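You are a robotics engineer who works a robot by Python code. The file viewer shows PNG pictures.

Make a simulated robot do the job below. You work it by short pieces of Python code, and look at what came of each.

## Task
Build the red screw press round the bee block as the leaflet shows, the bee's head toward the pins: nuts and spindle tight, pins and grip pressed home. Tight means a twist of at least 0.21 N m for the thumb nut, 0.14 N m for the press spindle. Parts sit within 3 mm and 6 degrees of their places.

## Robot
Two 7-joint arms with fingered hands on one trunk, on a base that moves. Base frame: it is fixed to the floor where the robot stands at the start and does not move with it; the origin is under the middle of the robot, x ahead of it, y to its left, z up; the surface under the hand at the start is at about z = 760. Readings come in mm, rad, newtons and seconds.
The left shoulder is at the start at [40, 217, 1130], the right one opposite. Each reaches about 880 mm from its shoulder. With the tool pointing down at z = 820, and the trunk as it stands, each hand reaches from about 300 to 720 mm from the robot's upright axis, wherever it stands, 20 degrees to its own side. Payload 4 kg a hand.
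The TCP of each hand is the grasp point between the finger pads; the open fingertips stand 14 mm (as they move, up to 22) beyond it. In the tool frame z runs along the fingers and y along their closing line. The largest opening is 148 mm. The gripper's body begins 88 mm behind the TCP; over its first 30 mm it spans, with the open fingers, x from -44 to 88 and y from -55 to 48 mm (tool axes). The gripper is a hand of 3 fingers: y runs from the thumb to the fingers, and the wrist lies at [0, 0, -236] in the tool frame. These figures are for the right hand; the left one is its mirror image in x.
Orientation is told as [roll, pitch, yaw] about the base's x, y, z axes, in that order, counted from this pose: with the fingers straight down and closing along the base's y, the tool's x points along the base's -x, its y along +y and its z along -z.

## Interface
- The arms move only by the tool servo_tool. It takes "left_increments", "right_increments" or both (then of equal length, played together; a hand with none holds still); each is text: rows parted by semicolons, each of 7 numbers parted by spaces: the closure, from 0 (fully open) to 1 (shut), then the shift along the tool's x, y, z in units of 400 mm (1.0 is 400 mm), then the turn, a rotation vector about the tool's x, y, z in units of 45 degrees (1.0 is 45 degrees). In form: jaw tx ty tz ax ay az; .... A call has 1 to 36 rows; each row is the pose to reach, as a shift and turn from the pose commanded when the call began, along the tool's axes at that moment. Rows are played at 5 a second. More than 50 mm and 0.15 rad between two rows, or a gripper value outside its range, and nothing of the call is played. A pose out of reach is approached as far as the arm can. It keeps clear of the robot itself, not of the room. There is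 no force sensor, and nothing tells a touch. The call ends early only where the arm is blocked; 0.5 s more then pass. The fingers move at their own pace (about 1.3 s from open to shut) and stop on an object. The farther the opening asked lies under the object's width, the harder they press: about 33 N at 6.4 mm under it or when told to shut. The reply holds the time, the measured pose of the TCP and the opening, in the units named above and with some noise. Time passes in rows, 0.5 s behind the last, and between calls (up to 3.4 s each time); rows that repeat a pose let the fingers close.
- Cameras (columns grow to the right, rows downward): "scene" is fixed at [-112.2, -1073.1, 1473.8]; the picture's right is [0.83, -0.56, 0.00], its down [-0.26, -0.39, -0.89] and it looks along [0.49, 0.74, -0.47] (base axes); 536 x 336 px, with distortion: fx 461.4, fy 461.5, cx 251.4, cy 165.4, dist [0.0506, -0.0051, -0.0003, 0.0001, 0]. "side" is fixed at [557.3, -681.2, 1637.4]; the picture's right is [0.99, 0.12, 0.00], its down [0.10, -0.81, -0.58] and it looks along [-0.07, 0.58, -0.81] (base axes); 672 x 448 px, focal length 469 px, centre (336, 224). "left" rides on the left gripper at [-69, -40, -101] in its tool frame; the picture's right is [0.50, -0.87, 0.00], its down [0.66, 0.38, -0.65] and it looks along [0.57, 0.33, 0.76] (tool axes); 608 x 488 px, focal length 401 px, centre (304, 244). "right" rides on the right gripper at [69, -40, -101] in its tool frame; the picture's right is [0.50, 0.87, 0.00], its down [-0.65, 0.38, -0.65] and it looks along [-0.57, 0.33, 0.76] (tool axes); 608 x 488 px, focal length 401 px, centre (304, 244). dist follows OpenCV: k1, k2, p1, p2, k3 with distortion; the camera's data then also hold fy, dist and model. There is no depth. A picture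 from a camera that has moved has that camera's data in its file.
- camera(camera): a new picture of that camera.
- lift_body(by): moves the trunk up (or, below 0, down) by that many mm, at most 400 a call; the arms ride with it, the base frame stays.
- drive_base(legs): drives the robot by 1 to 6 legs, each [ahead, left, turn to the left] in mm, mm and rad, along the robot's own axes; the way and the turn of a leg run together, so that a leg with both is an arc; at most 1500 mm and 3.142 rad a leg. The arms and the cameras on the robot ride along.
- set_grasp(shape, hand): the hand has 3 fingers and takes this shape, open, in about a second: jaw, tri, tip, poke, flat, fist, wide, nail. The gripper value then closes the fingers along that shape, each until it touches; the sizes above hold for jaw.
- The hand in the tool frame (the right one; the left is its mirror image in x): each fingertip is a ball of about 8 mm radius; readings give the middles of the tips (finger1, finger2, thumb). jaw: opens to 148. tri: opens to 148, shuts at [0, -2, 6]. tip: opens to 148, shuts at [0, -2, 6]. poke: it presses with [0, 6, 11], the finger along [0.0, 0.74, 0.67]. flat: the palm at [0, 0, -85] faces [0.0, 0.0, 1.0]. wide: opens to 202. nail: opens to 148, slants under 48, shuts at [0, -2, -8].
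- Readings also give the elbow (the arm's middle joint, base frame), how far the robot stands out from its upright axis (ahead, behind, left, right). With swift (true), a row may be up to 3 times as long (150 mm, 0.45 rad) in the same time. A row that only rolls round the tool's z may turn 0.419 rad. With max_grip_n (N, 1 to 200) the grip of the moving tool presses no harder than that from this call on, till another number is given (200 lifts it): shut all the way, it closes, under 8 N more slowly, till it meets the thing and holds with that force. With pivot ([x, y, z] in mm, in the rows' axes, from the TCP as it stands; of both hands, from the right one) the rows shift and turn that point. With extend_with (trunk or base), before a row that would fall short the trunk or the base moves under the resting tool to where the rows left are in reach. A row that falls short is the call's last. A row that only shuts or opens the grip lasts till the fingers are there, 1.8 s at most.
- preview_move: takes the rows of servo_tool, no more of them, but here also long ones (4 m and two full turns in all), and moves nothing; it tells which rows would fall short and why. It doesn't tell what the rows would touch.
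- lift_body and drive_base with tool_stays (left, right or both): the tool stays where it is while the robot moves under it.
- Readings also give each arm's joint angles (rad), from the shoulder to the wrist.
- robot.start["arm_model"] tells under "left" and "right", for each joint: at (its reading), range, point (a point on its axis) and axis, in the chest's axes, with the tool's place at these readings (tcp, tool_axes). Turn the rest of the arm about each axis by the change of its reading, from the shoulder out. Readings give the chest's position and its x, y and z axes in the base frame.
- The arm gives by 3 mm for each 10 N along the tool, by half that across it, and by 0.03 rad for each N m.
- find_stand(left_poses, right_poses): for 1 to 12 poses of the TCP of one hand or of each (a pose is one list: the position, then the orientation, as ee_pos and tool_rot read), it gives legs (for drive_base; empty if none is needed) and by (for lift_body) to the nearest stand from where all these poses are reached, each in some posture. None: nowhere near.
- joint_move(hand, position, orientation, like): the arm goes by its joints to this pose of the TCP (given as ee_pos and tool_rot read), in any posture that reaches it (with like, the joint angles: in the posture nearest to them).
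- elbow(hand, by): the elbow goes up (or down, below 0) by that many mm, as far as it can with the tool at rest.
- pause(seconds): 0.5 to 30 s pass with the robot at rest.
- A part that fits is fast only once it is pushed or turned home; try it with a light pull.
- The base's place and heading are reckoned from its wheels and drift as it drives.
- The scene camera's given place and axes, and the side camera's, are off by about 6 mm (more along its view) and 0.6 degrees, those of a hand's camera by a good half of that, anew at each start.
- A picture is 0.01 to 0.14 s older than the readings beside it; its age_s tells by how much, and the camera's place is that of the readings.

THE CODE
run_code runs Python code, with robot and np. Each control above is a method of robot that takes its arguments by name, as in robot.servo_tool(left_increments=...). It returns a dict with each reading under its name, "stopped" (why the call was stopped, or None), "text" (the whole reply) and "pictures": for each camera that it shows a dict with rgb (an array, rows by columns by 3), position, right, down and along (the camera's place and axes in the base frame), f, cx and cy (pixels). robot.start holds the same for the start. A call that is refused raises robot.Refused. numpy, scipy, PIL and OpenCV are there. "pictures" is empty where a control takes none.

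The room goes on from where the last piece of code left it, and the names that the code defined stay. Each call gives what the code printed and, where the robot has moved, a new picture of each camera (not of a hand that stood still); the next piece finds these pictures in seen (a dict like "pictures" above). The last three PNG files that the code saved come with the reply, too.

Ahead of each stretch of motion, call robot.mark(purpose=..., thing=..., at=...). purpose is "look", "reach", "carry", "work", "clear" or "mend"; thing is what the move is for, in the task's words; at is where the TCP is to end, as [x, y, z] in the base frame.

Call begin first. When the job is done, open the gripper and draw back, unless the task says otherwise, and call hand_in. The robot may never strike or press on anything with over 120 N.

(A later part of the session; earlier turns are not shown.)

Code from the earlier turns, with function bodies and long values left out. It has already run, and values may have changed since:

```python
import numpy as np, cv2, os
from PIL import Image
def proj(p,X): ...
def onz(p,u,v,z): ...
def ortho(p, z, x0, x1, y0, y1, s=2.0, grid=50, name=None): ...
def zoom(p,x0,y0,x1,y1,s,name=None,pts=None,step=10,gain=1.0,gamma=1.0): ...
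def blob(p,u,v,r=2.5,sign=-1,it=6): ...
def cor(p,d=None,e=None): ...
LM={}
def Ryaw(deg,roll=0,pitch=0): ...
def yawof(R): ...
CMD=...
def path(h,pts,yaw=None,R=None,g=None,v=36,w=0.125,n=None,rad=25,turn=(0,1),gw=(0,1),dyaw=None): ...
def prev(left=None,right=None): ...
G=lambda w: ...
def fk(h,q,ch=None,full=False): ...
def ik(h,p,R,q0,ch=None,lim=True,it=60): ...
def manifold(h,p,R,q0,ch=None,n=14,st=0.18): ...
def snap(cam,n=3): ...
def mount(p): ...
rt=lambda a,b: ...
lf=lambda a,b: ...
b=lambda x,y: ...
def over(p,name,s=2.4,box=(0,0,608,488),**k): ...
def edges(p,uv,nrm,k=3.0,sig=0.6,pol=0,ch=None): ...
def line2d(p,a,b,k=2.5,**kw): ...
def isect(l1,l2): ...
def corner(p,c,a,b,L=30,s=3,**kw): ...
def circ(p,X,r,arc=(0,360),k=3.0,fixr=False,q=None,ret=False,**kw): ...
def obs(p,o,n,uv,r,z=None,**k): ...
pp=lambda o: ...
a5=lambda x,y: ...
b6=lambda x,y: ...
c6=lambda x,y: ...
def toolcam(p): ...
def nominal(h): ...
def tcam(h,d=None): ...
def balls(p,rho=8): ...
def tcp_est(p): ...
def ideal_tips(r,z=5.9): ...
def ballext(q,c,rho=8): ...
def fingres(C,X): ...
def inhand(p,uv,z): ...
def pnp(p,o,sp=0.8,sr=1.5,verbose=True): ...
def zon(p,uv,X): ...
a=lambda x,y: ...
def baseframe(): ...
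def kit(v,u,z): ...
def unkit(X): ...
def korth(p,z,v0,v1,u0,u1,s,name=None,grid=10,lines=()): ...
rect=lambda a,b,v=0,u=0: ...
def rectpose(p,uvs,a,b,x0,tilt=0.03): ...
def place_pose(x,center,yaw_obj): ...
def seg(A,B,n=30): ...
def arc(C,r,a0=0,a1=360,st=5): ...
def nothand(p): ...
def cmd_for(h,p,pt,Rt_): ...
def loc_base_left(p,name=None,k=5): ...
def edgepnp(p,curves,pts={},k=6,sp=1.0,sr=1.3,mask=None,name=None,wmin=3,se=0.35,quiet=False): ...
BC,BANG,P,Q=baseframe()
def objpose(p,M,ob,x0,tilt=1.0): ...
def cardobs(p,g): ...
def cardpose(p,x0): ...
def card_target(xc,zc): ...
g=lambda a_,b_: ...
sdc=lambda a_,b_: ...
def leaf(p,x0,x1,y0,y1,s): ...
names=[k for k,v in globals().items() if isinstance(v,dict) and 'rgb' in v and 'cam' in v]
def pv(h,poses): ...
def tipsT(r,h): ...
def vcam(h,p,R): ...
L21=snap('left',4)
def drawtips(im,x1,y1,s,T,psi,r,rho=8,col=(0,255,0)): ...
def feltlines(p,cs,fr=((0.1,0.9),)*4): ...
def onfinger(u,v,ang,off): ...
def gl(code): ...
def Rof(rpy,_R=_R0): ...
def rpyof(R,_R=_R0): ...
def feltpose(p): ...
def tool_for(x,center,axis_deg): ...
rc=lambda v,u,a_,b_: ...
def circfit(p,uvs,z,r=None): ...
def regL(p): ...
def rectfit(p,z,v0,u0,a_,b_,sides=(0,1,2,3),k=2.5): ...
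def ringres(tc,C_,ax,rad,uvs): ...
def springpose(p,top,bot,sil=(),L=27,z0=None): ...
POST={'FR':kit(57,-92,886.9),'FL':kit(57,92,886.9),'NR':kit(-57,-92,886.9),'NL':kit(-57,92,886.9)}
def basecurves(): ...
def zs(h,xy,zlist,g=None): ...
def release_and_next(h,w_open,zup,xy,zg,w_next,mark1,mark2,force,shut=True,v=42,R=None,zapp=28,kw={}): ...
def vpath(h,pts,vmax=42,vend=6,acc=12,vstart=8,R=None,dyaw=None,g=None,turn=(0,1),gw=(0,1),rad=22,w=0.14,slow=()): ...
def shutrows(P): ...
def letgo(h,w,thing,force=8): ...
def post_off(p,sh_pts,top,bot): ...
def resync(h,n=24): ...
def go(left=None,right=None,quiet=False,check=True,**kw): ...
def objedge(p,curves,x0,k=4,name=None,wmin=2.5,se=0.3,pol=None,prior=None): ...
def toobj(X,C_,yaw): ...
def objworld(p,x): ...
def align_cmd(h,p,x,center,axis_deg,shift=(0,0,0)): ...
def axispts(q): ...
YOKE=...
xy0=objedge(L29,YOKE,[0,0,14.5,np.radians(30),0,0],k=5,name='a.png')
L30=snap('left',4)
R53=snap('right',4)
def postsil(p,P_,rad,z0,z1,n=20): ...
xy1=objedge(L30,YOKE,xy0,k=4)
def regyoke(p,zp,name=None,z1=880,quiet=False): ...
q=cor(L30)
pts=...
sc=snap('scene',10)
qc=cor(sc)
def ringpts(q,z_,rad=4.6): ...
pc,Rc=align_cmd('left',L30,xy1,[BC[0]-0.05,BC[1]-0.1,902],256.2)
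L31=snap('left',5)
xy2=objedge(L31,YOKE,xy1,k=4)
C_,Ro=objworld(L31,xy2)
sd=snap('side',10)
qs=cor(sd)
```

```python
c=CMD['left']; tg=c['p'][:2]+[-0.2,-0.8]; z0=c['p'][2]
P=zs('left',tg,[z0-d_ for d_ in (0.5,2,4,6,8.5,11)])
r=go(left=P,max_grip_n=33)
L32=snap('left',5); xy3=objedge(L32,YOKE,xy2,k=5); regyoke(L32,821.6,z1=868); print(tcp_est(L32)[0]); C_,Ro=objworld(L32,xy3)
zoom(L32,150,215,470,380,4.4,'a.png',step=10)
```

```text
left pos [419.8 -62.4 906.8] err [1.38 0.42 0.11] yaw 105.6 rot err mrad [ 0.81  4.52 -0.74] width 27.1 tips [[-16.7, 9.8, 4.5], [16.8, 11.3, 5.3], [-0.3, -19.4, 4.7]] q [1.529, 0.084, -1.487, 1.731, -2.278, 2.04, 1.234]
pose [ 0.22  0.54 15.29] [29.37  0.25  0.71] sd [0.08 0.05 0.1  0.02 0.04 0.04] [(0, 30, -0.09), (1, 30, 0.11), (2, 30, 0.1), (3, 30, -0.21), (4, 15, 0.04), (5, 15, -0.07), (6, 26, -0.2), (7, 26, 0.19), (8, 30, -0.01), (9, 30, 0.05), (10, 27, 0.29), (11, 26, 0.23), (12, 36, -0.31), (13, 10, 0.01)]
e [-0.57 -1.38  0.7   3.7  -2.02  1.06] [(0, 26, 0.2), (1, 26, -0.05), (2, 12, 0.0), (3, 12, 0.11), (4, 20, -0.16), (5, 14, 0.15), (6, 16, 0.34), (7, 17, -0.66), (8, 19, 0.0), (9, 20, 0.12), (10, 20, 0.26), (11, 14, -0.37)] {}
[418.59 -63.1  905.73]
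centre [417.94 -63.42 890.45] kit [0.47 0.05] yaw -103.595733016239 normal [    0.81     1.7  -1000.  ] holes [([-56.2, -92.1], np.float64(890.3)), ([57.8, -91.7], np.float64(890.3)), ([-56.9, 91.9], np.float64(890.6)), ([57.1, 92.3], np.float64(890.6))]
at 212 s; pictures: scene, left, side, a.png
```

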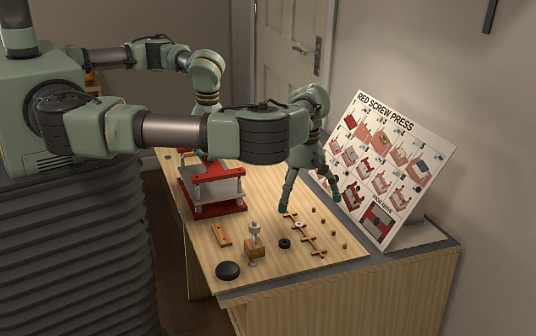

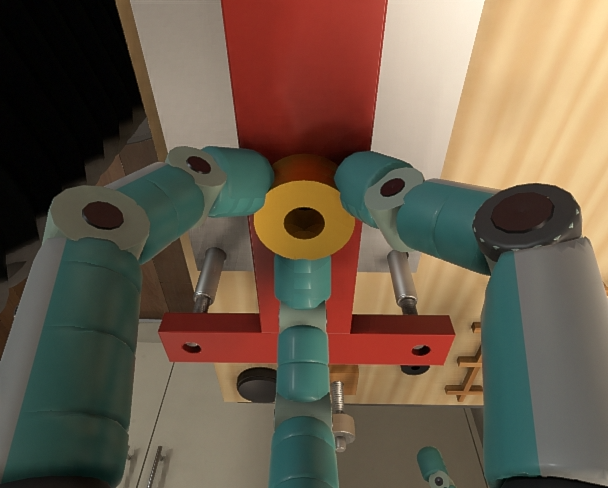

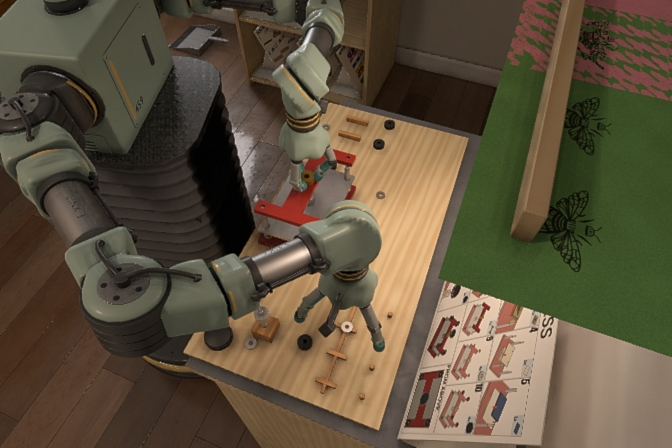

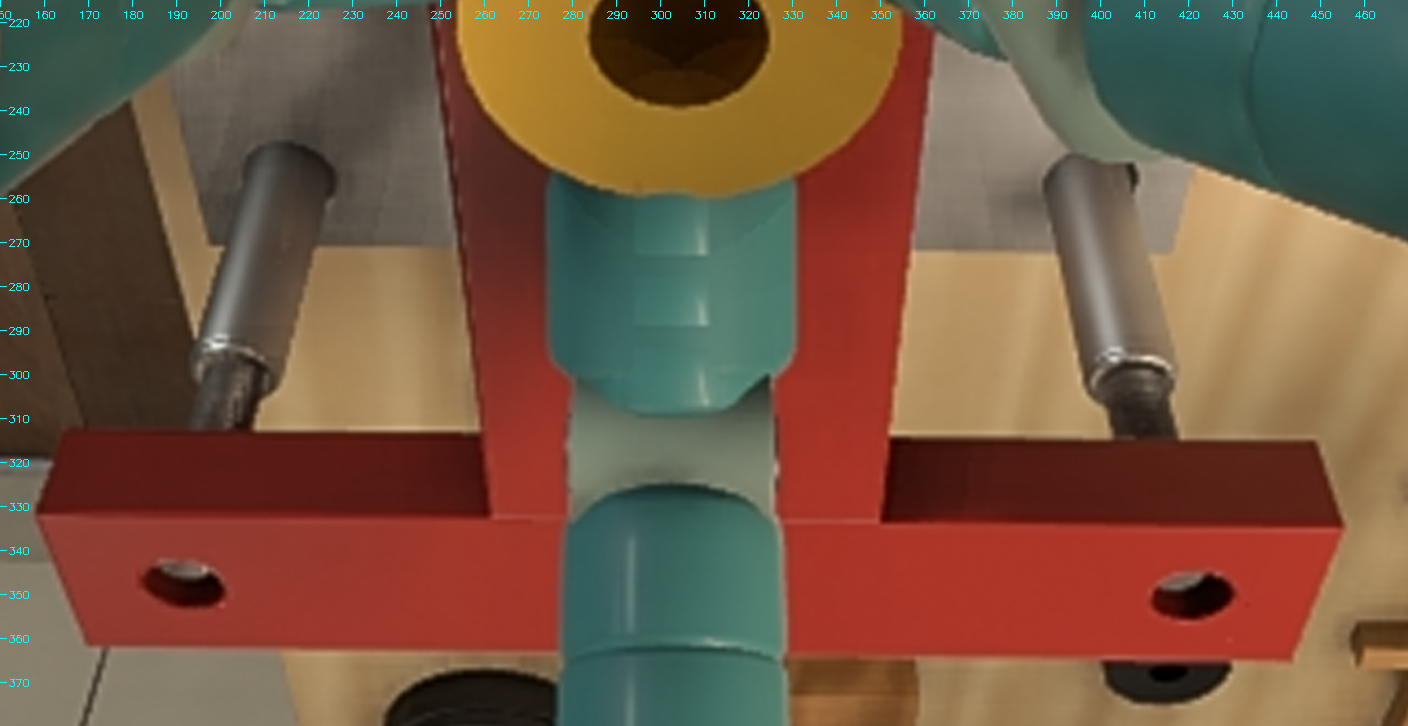

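```python
c=CMD['left']; z0=c['p'][2]
P=zs('left',c['p'][:2]+[-0.2,0.0],[z0-d_ for d_ in (4,9,14,17.5,19.5,21)])
r=go(left=P,max_grip_n=33)
L33=snap('left',5); xy4=objedge(L33,YOKE,xy3,k=5); print(tcp_est(L33)[0]); C_,Ro=objworld(L33,xy4)
zoom(L33,150,235,470,410,4.4,'a.png',step=10)
sc=snap('scene',8); zoom(sc,170,135,260,225,11,'b.png')
```

```text
left pos [418.7 -62.  886.9] err [0.48 0.82 1.21] yaw 105.7 rot err mrad [0.12 3.29 0.25] width 27.1 tips [[-16.7, 9.8, 4.5], [16.8, 11.3, 5.3], [-0.3, -19.4, 4.7]] q [1.473, 0.084, -1.491, 1.733, -2.332, 2.04, 1.232]
pose [ 0.41  0.41 15.24] [28.98  0.46  0.56] sd [0.08 0.05 0.1  0.02 0.04 0.04] [(0, 26, 0.01), (1, 30, -0.07), (2, 30, 0.01), (3, 30, 0.18), (4, 15, 0.06), (5, 15, -0.21), (6, 25, -0.1), (7, 26, 0.06), (8, 30, 0.0), (9, 30, -0.06), (10, 26, -0.33), (11, 24, 0.09), (12, 36, -0.29), (13, 10, 0.03)]
[417.22 -62.78 887.42]
centre [416.79 -63.19 872.19] kit [-0.7 -0. ] yaw -103.37788821381143 normal [    1.73     1.05 -1000.  ] holes [([-57.0, -92.4], np.float64(872.0)), ([57.0, -91.6], np.float64(872.1)), ([-58.4, 91.6], np.float64(872.2)), ([55.6, 92.4], np.float64(872.4))]
at 213 s; pictures: scene, left, side, a.png, b.png
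```

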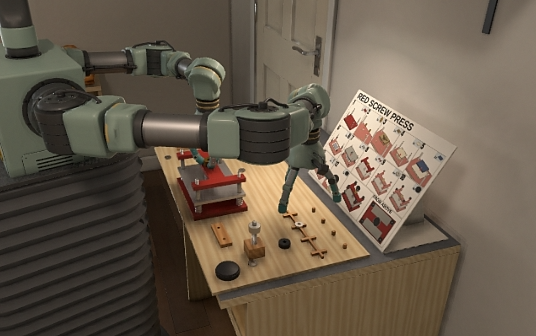

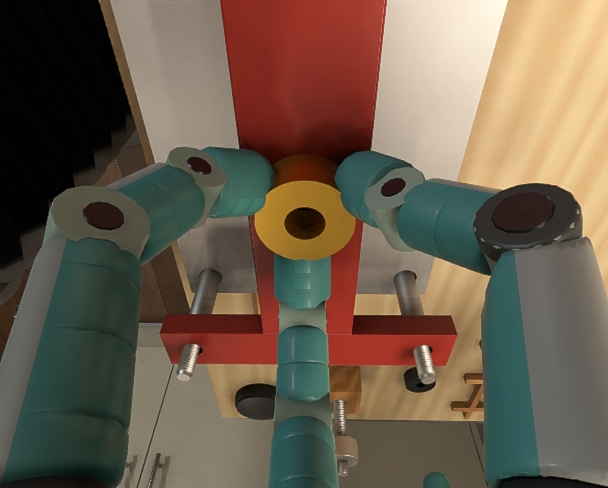

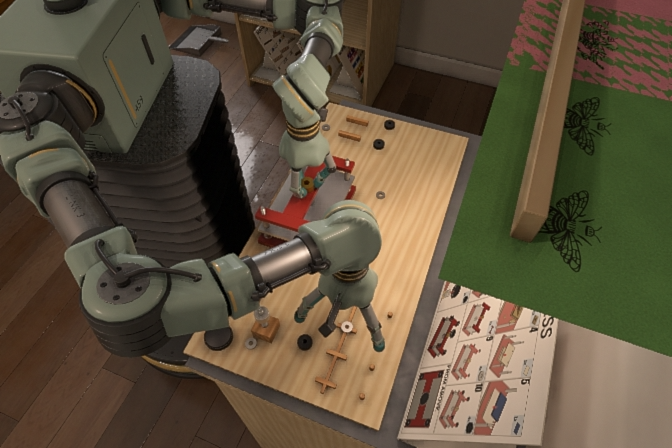

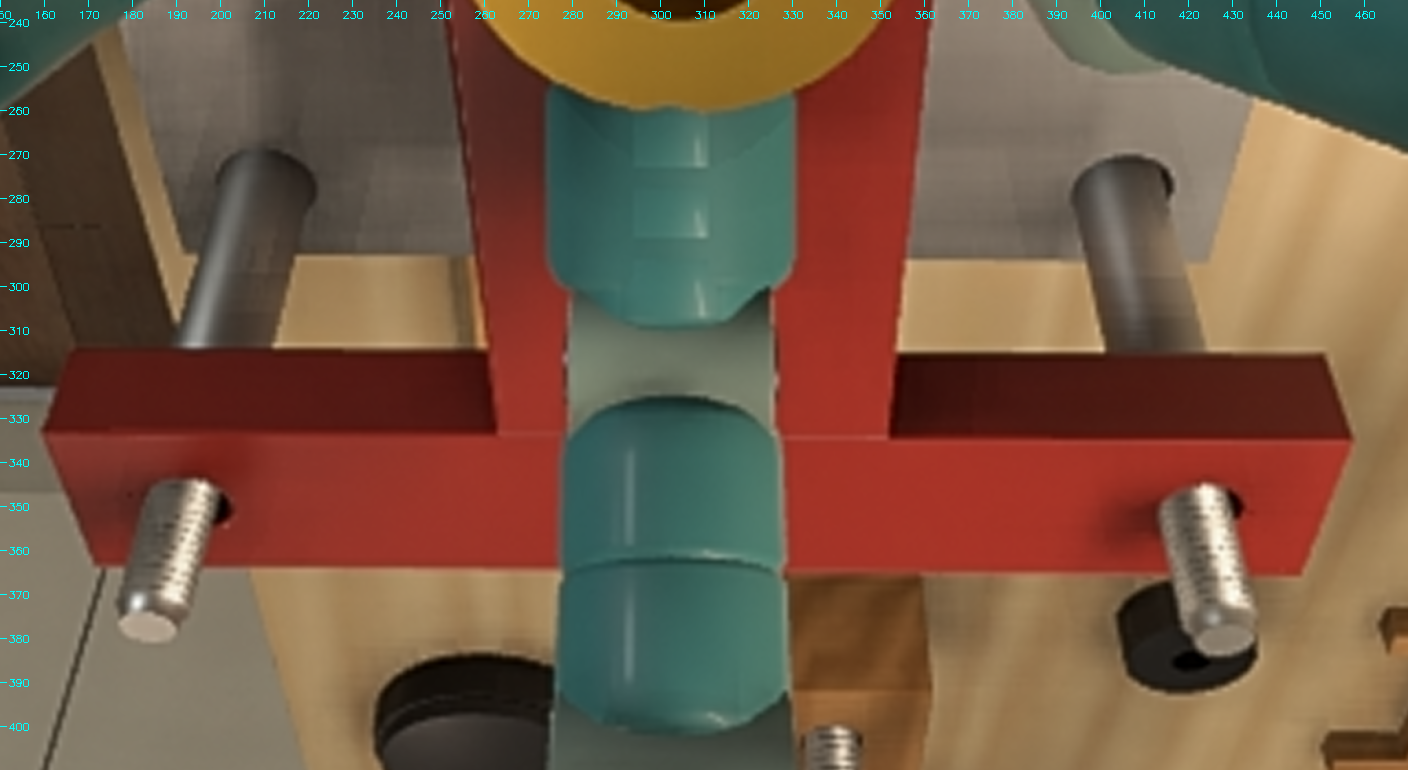

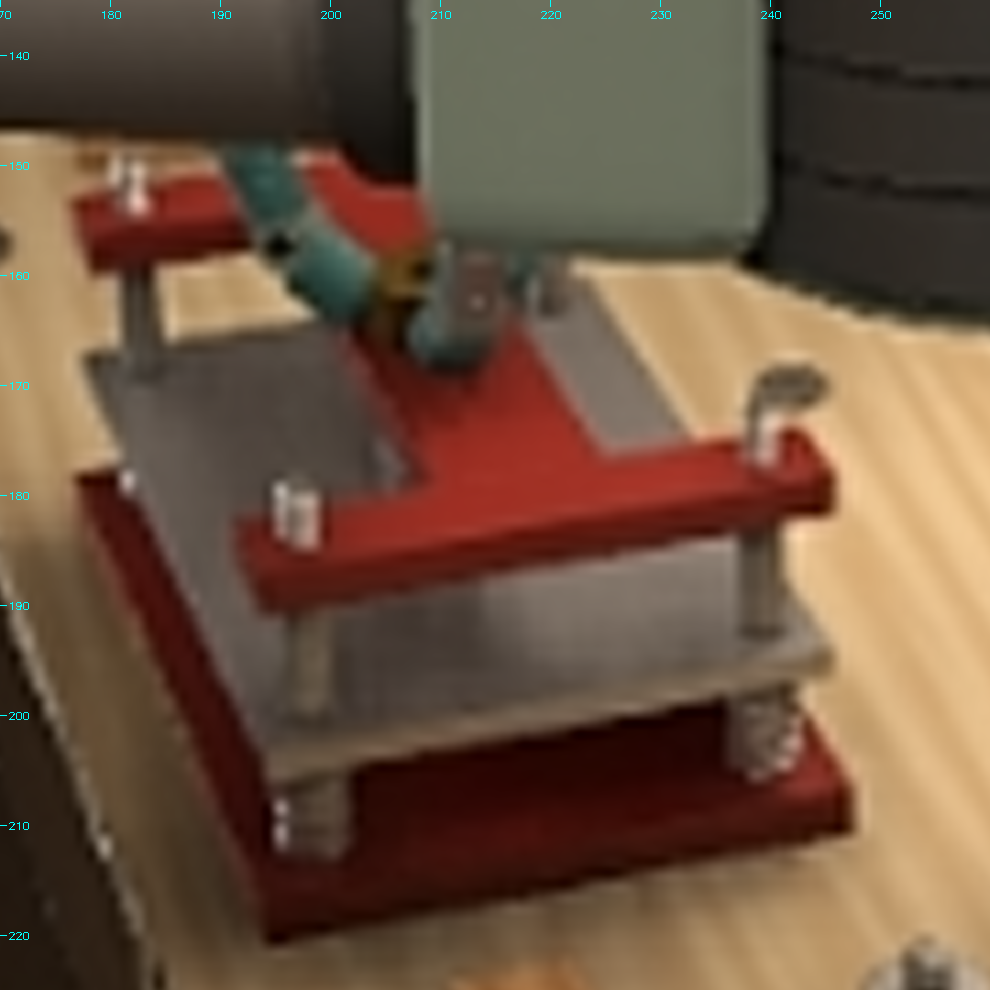

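```python
sd=snap('side',10); qs=cor(sd)
ims=[ortho(qs,772.4,280,440,-430,-270,5,10),ortho(qs,799,280,440,-430,-270,5,10)]
Image.fromarray(np.hstack(ims)).save('a.png')
ortho(cor(L21),772.4,370,620,60,290,4,10,'b.png')
ims=[ortho(cor(R53),780.3,490,580,-370,-280,8,10),ortho(cor(R53),776.8,490,580,-370,-280,8,10)]
Image.fromarray(np.hstack(ims)).save('c.png')
for n in names:
    p_=globals()[n]
    if p_['cam'] in('left','right'):
        q=cor(p_); uv=proj(q,LM['S2']); d_=(LM['S2']-q['position'])@q['along']
        if d_>0 and 0<uv[0]<608 and 0<uv[1]<488 and d_<330: print(n,uv,d_)
```

```text
R12 [474.02 315.78] 186.08867821838055
R13 [473.75 315.22] 187.60118925441594
R15 [450.7  460.26] 319.1437151008835
R16 [455.32 468.64] 314.2852086597996
R17 [455.72 469.16] 314.0341541043465
R18 [454.27 467.56] 315.0210401557962
R19 [133.57 141.11] 275.13961421428064
at 213 s; pictures: a.png, b.png, c.png
```

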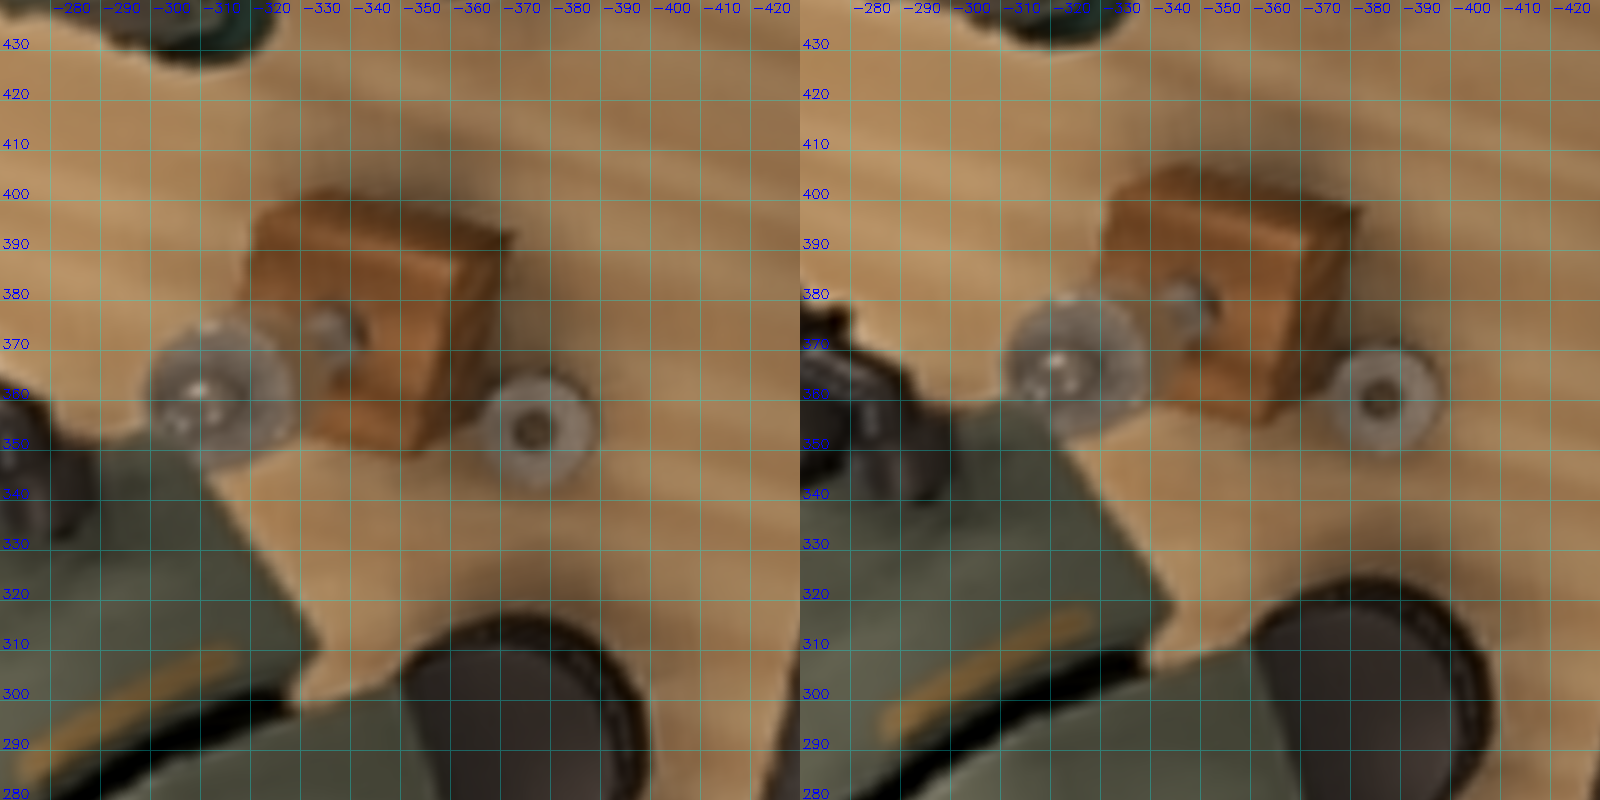

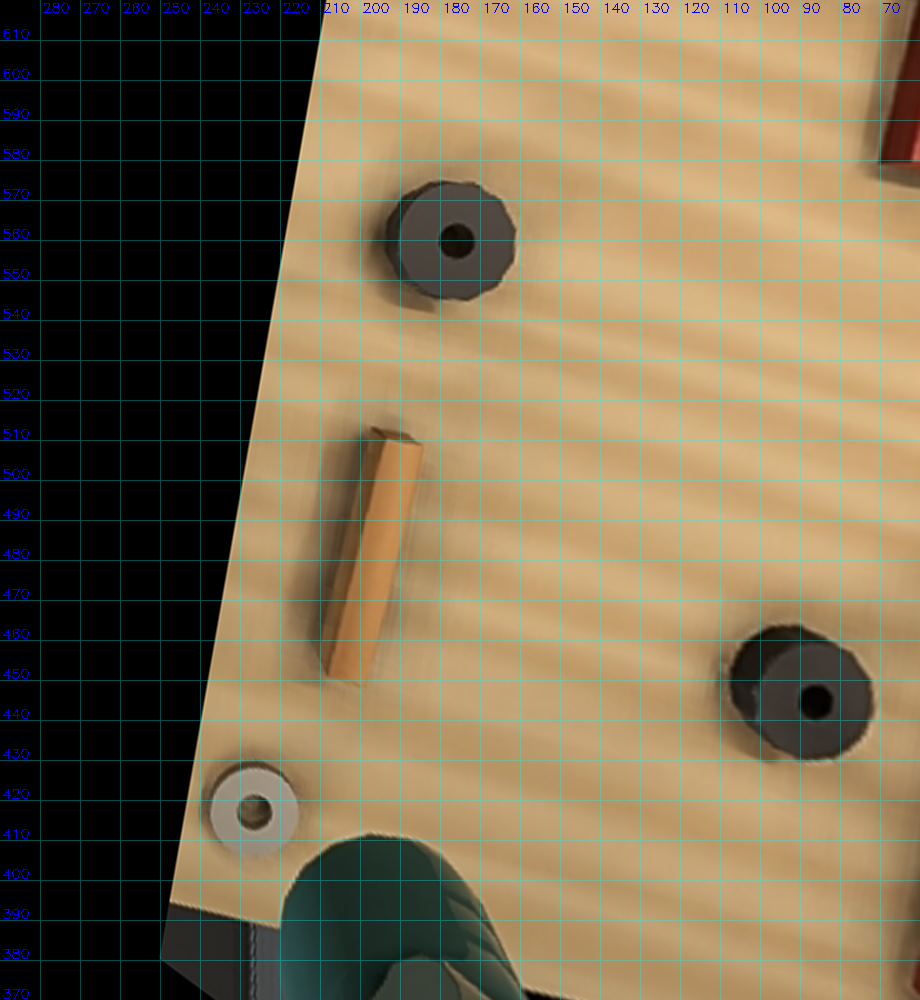

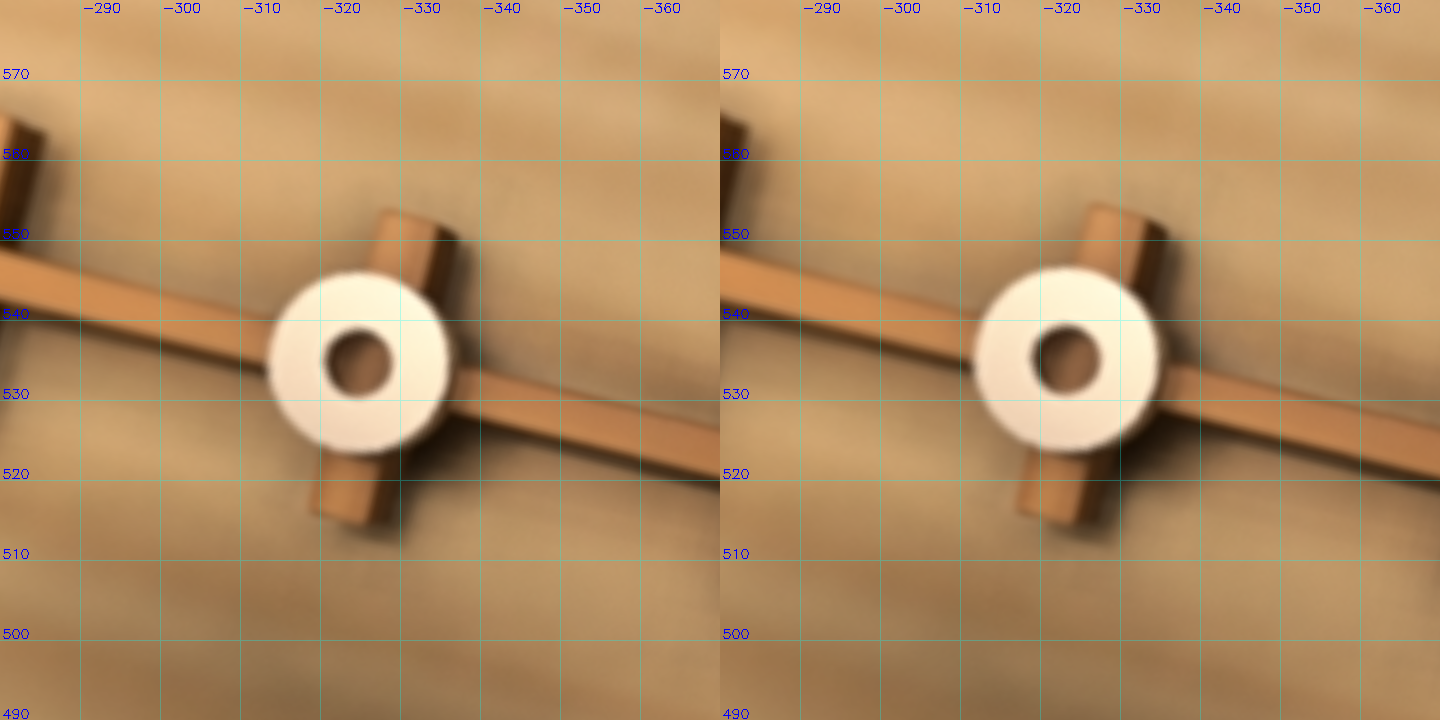

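```python
c=CMD['left']; robot.mark(purpose='clear',thing='yoke',at=np.round(c['p']).tolist())
r=go(left=[(c['p']+[0,0,1.2],c['R'],G(52))],max_grip_n=33,quiet=True)
c=CMD['left']; offL=np.array([-0.5,-1.0]); tg=LM['S3'][:2]-offL
L=vpath('left',[[*c['p'][:2],928],[540,-5,925],[*tg,900],[*tg,850]],R=Ryaw(84),g=0.0,turn=(0.2,0.9),gw=(0.2,0.9),vmax=38,rad=22)
print([np.round(a[0]).tolist() for a in L])
robot.mark(purpose='reach',thing='washer',at=[round(tg[0]),round(tg[1]),772])
r=go(left=L,max_grip_n=8)
r=robot.set_grasp(shape='nail',hand='left'); LAST=r; CMD['left']['g']=0.0
c=CMD['left']; L=path('left',[[*tg,790]],g=G(32),n=7,gw=(0,0.85))
r=go(left=L,max_grip_n=8); print(tipsT(r,'left'))
L34=snap('left',5); zoom(L34,130,80,480,360,4,'a.png',balls(L34),step=10); print(tcp_est(L34)[0])
R54=snap('right',4); zoom(R54,270,340,430,488,8,'b.png',step=10)
```

```text
[[418.0, -63.0, 901.0], [425.0, -60.0, 925.0], [458.0, -44.0, 927.0], [492.0, -28.0, 926.0], [526.0, -12.0, 925.0], [557.0, 6.0, 913.0], [575.0, 17.0, 886.0], [576.0, 17.0, 862.0], [576.0, 17.0, 850.0]]
left pos [575.6  17.1 848.9] err [-0.47 -0.13 -1.1 ] yaw 83.7 rot err mrad [ 3.2   1.67 -5.07] width 146.2 tips [[-71.1, 40.6, 6.2], [71.7, 40.3, 4.3], [0.0, -82.9, 6.1]] q [1.506, 0.148, -1.623, 1.189, -2.173, 1.799, 0.37]
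left pos [576.2  17.7 789.6] err [ 0.13  0.47 -0.4 ] yaw 83.8 rot err mrad [ 4.19  1.56 -3.07] width 49.1 tips [[-23.8, 14.5, -7.4], [22.8, 13.1, -6.8], [0.2, -35.9, -1.7]] q [1.405, 0.134, -1.625, 1.134, -2.218, 1.723, 0.377]
(array([27.9, 26.3, 35.9]), array([149.,  30., -90.]), array([-7.4, -6.8, -1.7]))
[576.35  17.   790.3 ]
at 220 s; pictures: scene, left, side, a.png, b.png
```

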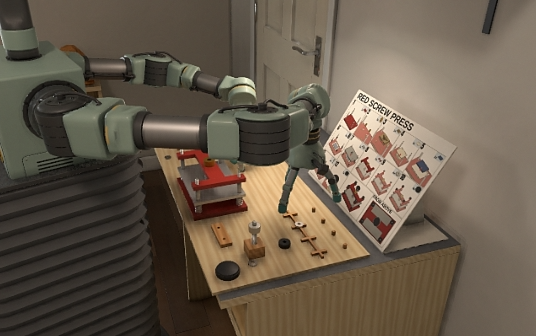

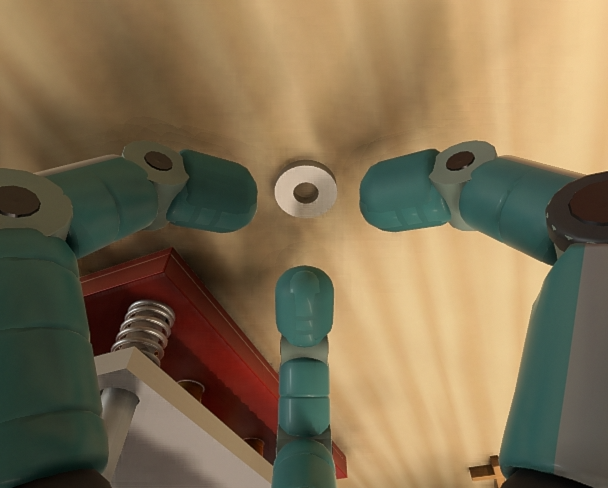

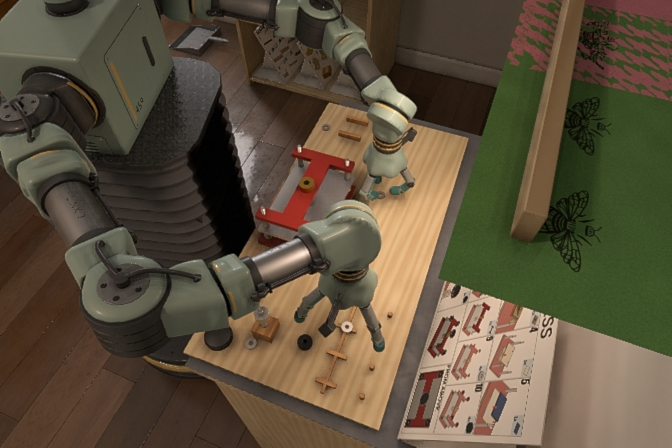

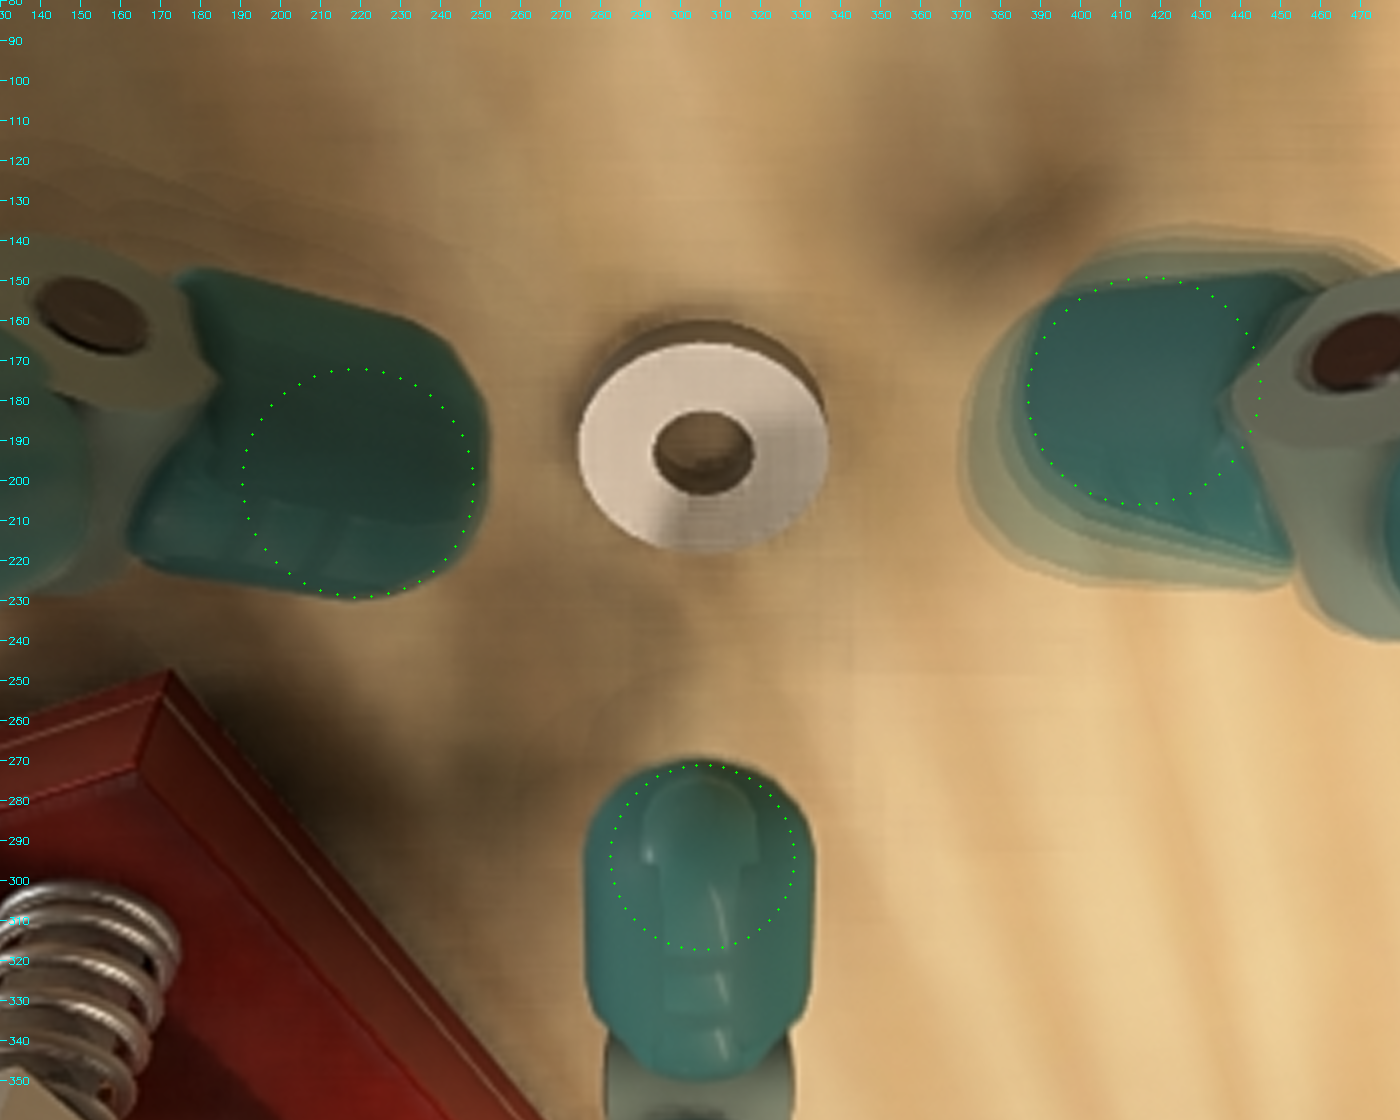

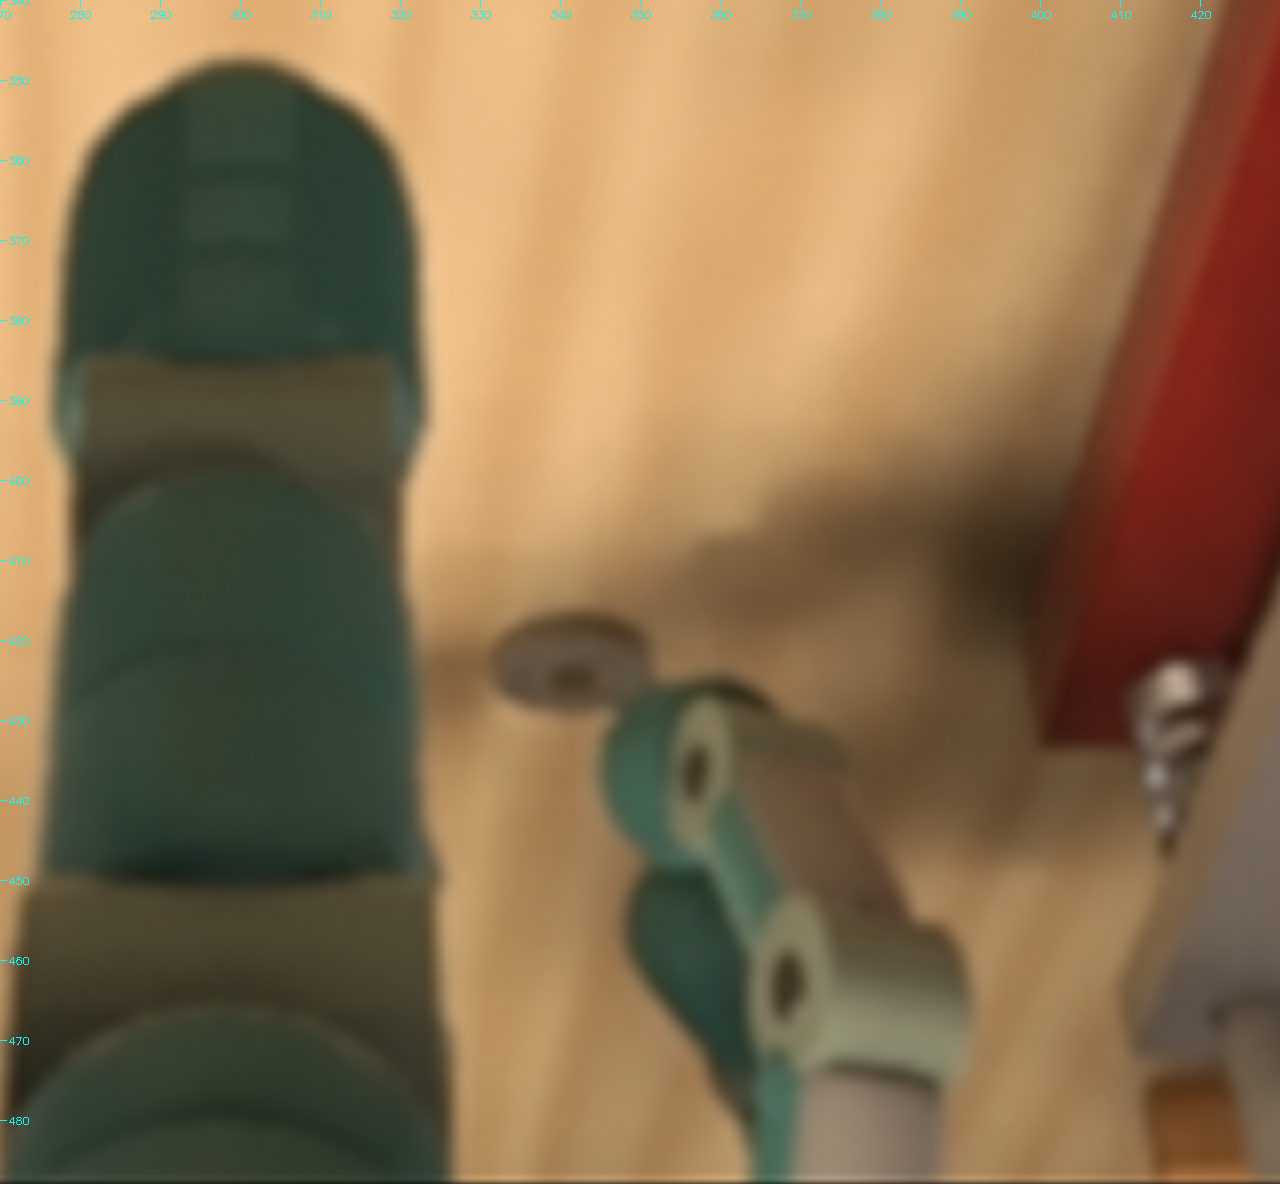

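```python
L34=snap('left',5); Cw,rw,_,e_=circ(L34,onz(cor(L34),306,193,772.4),4.25); Cw2,rw2,_,_=circ(L34,Cw,11.2,arc=(90,270)); t0,_=tcp_est(L34); print(Cw,rw,Cw2,rw2,t0)
tg=CMD['left']['p'][:2]+(Cw-t0)[:2]; print(tg)
assert np.linalg.norm(tg-CMD['left']['p'][:2])<3
P=zs('left',tg,[783,776,771.5,768.8,768.8])
r=go(left=P,max_grip_n=5); print(tipsT(r,'left'))
r=go(left=[(P[-1][0],P[-1][1],1.0)],max_grip_n=5); print(tipsT(r,'left'))
L35=snap('left',5); zoom(L35,180,130,430,330,5.5,'a.png',balls(L35),step=10); print(tcp_est(L35)[0])
```

```text
[575.8   16.43 772.4 ] 4.45 [575.75  16.41 772.4 ] 11.05 [576.34  16.95 790.31]
[575.53  16.71]
left pos [574.7  17.4 770. ] err [-0.83  0.69  1.2 ] yaw 83.7 rot err mrad [ 4.19  1.56 -5.07] width 32.5 tips [[-21.2, 12.0, -8.2], [20.2, 11.6, -8.6], [0.6, -25.0, -8.3]] q [1.37, 0.124, -1.63, 1.107, -2.229, 1.689, 0.379]
(array([24.4, 23.3, 25. ]), array([150.,  30., -89.]), array([-8.2, -8.6, -8.3]))
left pos [575.7  16.5 768.9] err [ 0.17 -0.21  0.1 ] yaw 83.8 rot err mrad [ 4.19  1.56 -3.07] width 16.8 tips [[-13.2, 7.8, -9.0], [12.7, 6.8, -8.3], [-0.2, -17.4, -9.2]] q [1.37, 0.122, -1.63, 1.101, -2.227, 1.688, 0.377]
(array([15.3, 14.4, 17.4]), array([149.,  28., -91.]), array([-9. , -8.3, -9.2]))
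[575.22  16.35 768.62]
at 223 s; pictures: scene, left, side, a.png
```

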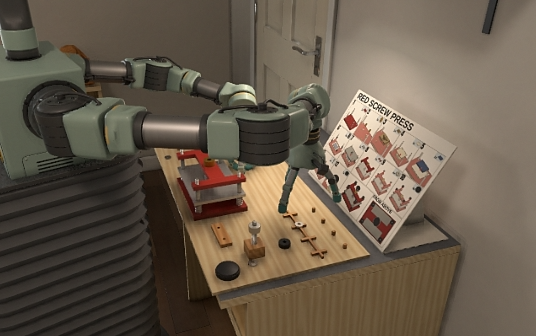

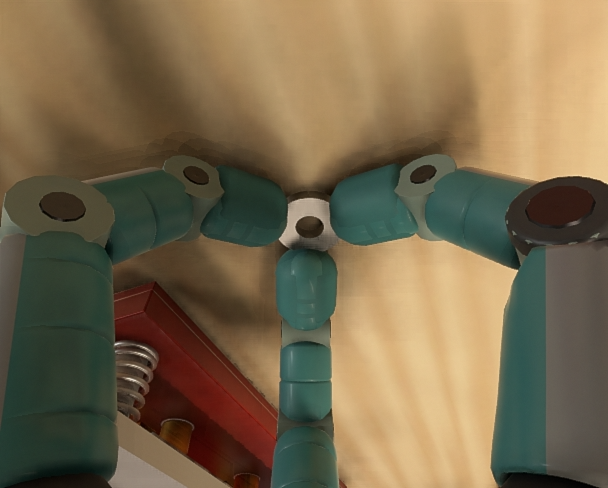

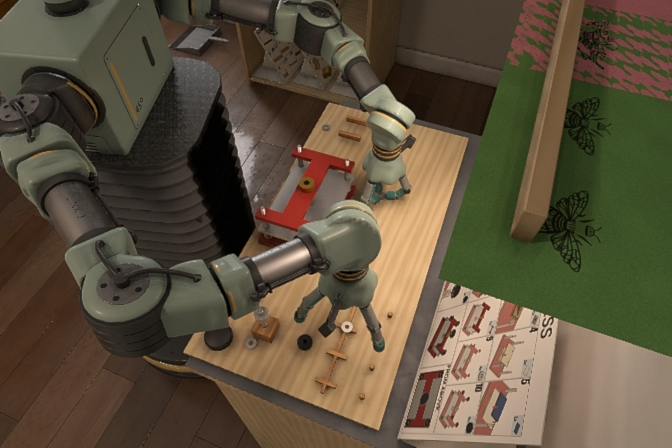

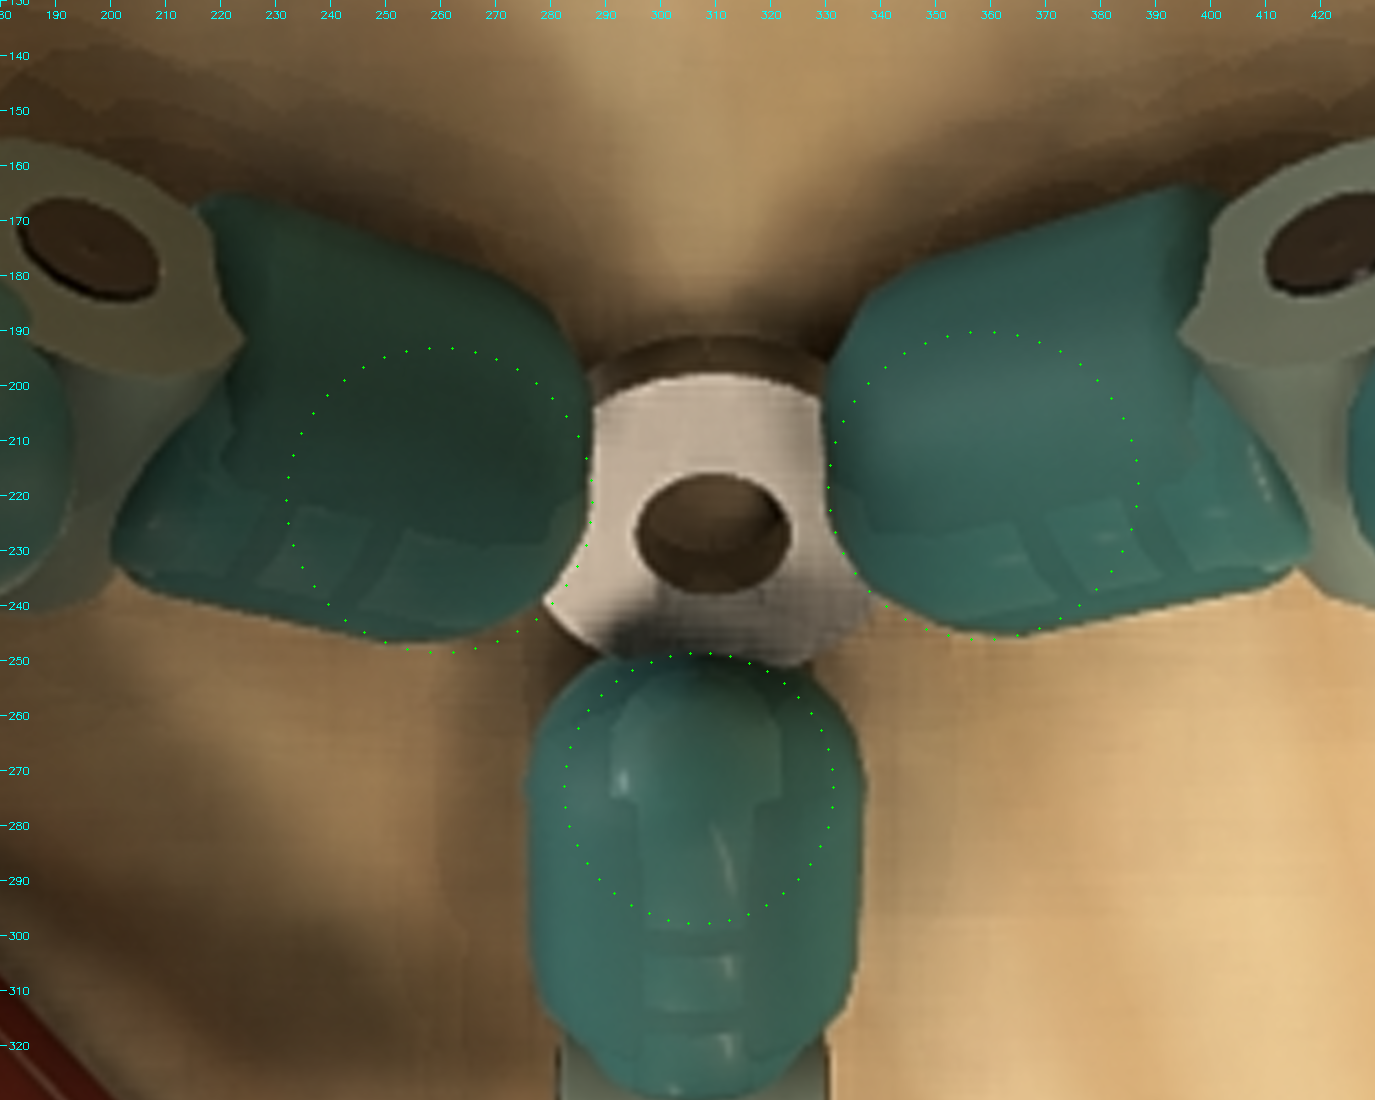

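```python
sd=snap('side'); zoom(sd,100,60,480,330,3,'a.png',step=20)
pl=snap('left'); zoom(pl,0,0,608,488,2,'b.png',step=40)
pr=snap('right'); zoom(pr,0,0,608,488,2,'c.png',step=40)
```

```text
at 223 s; pictures: a.png, b.png, c.png
```

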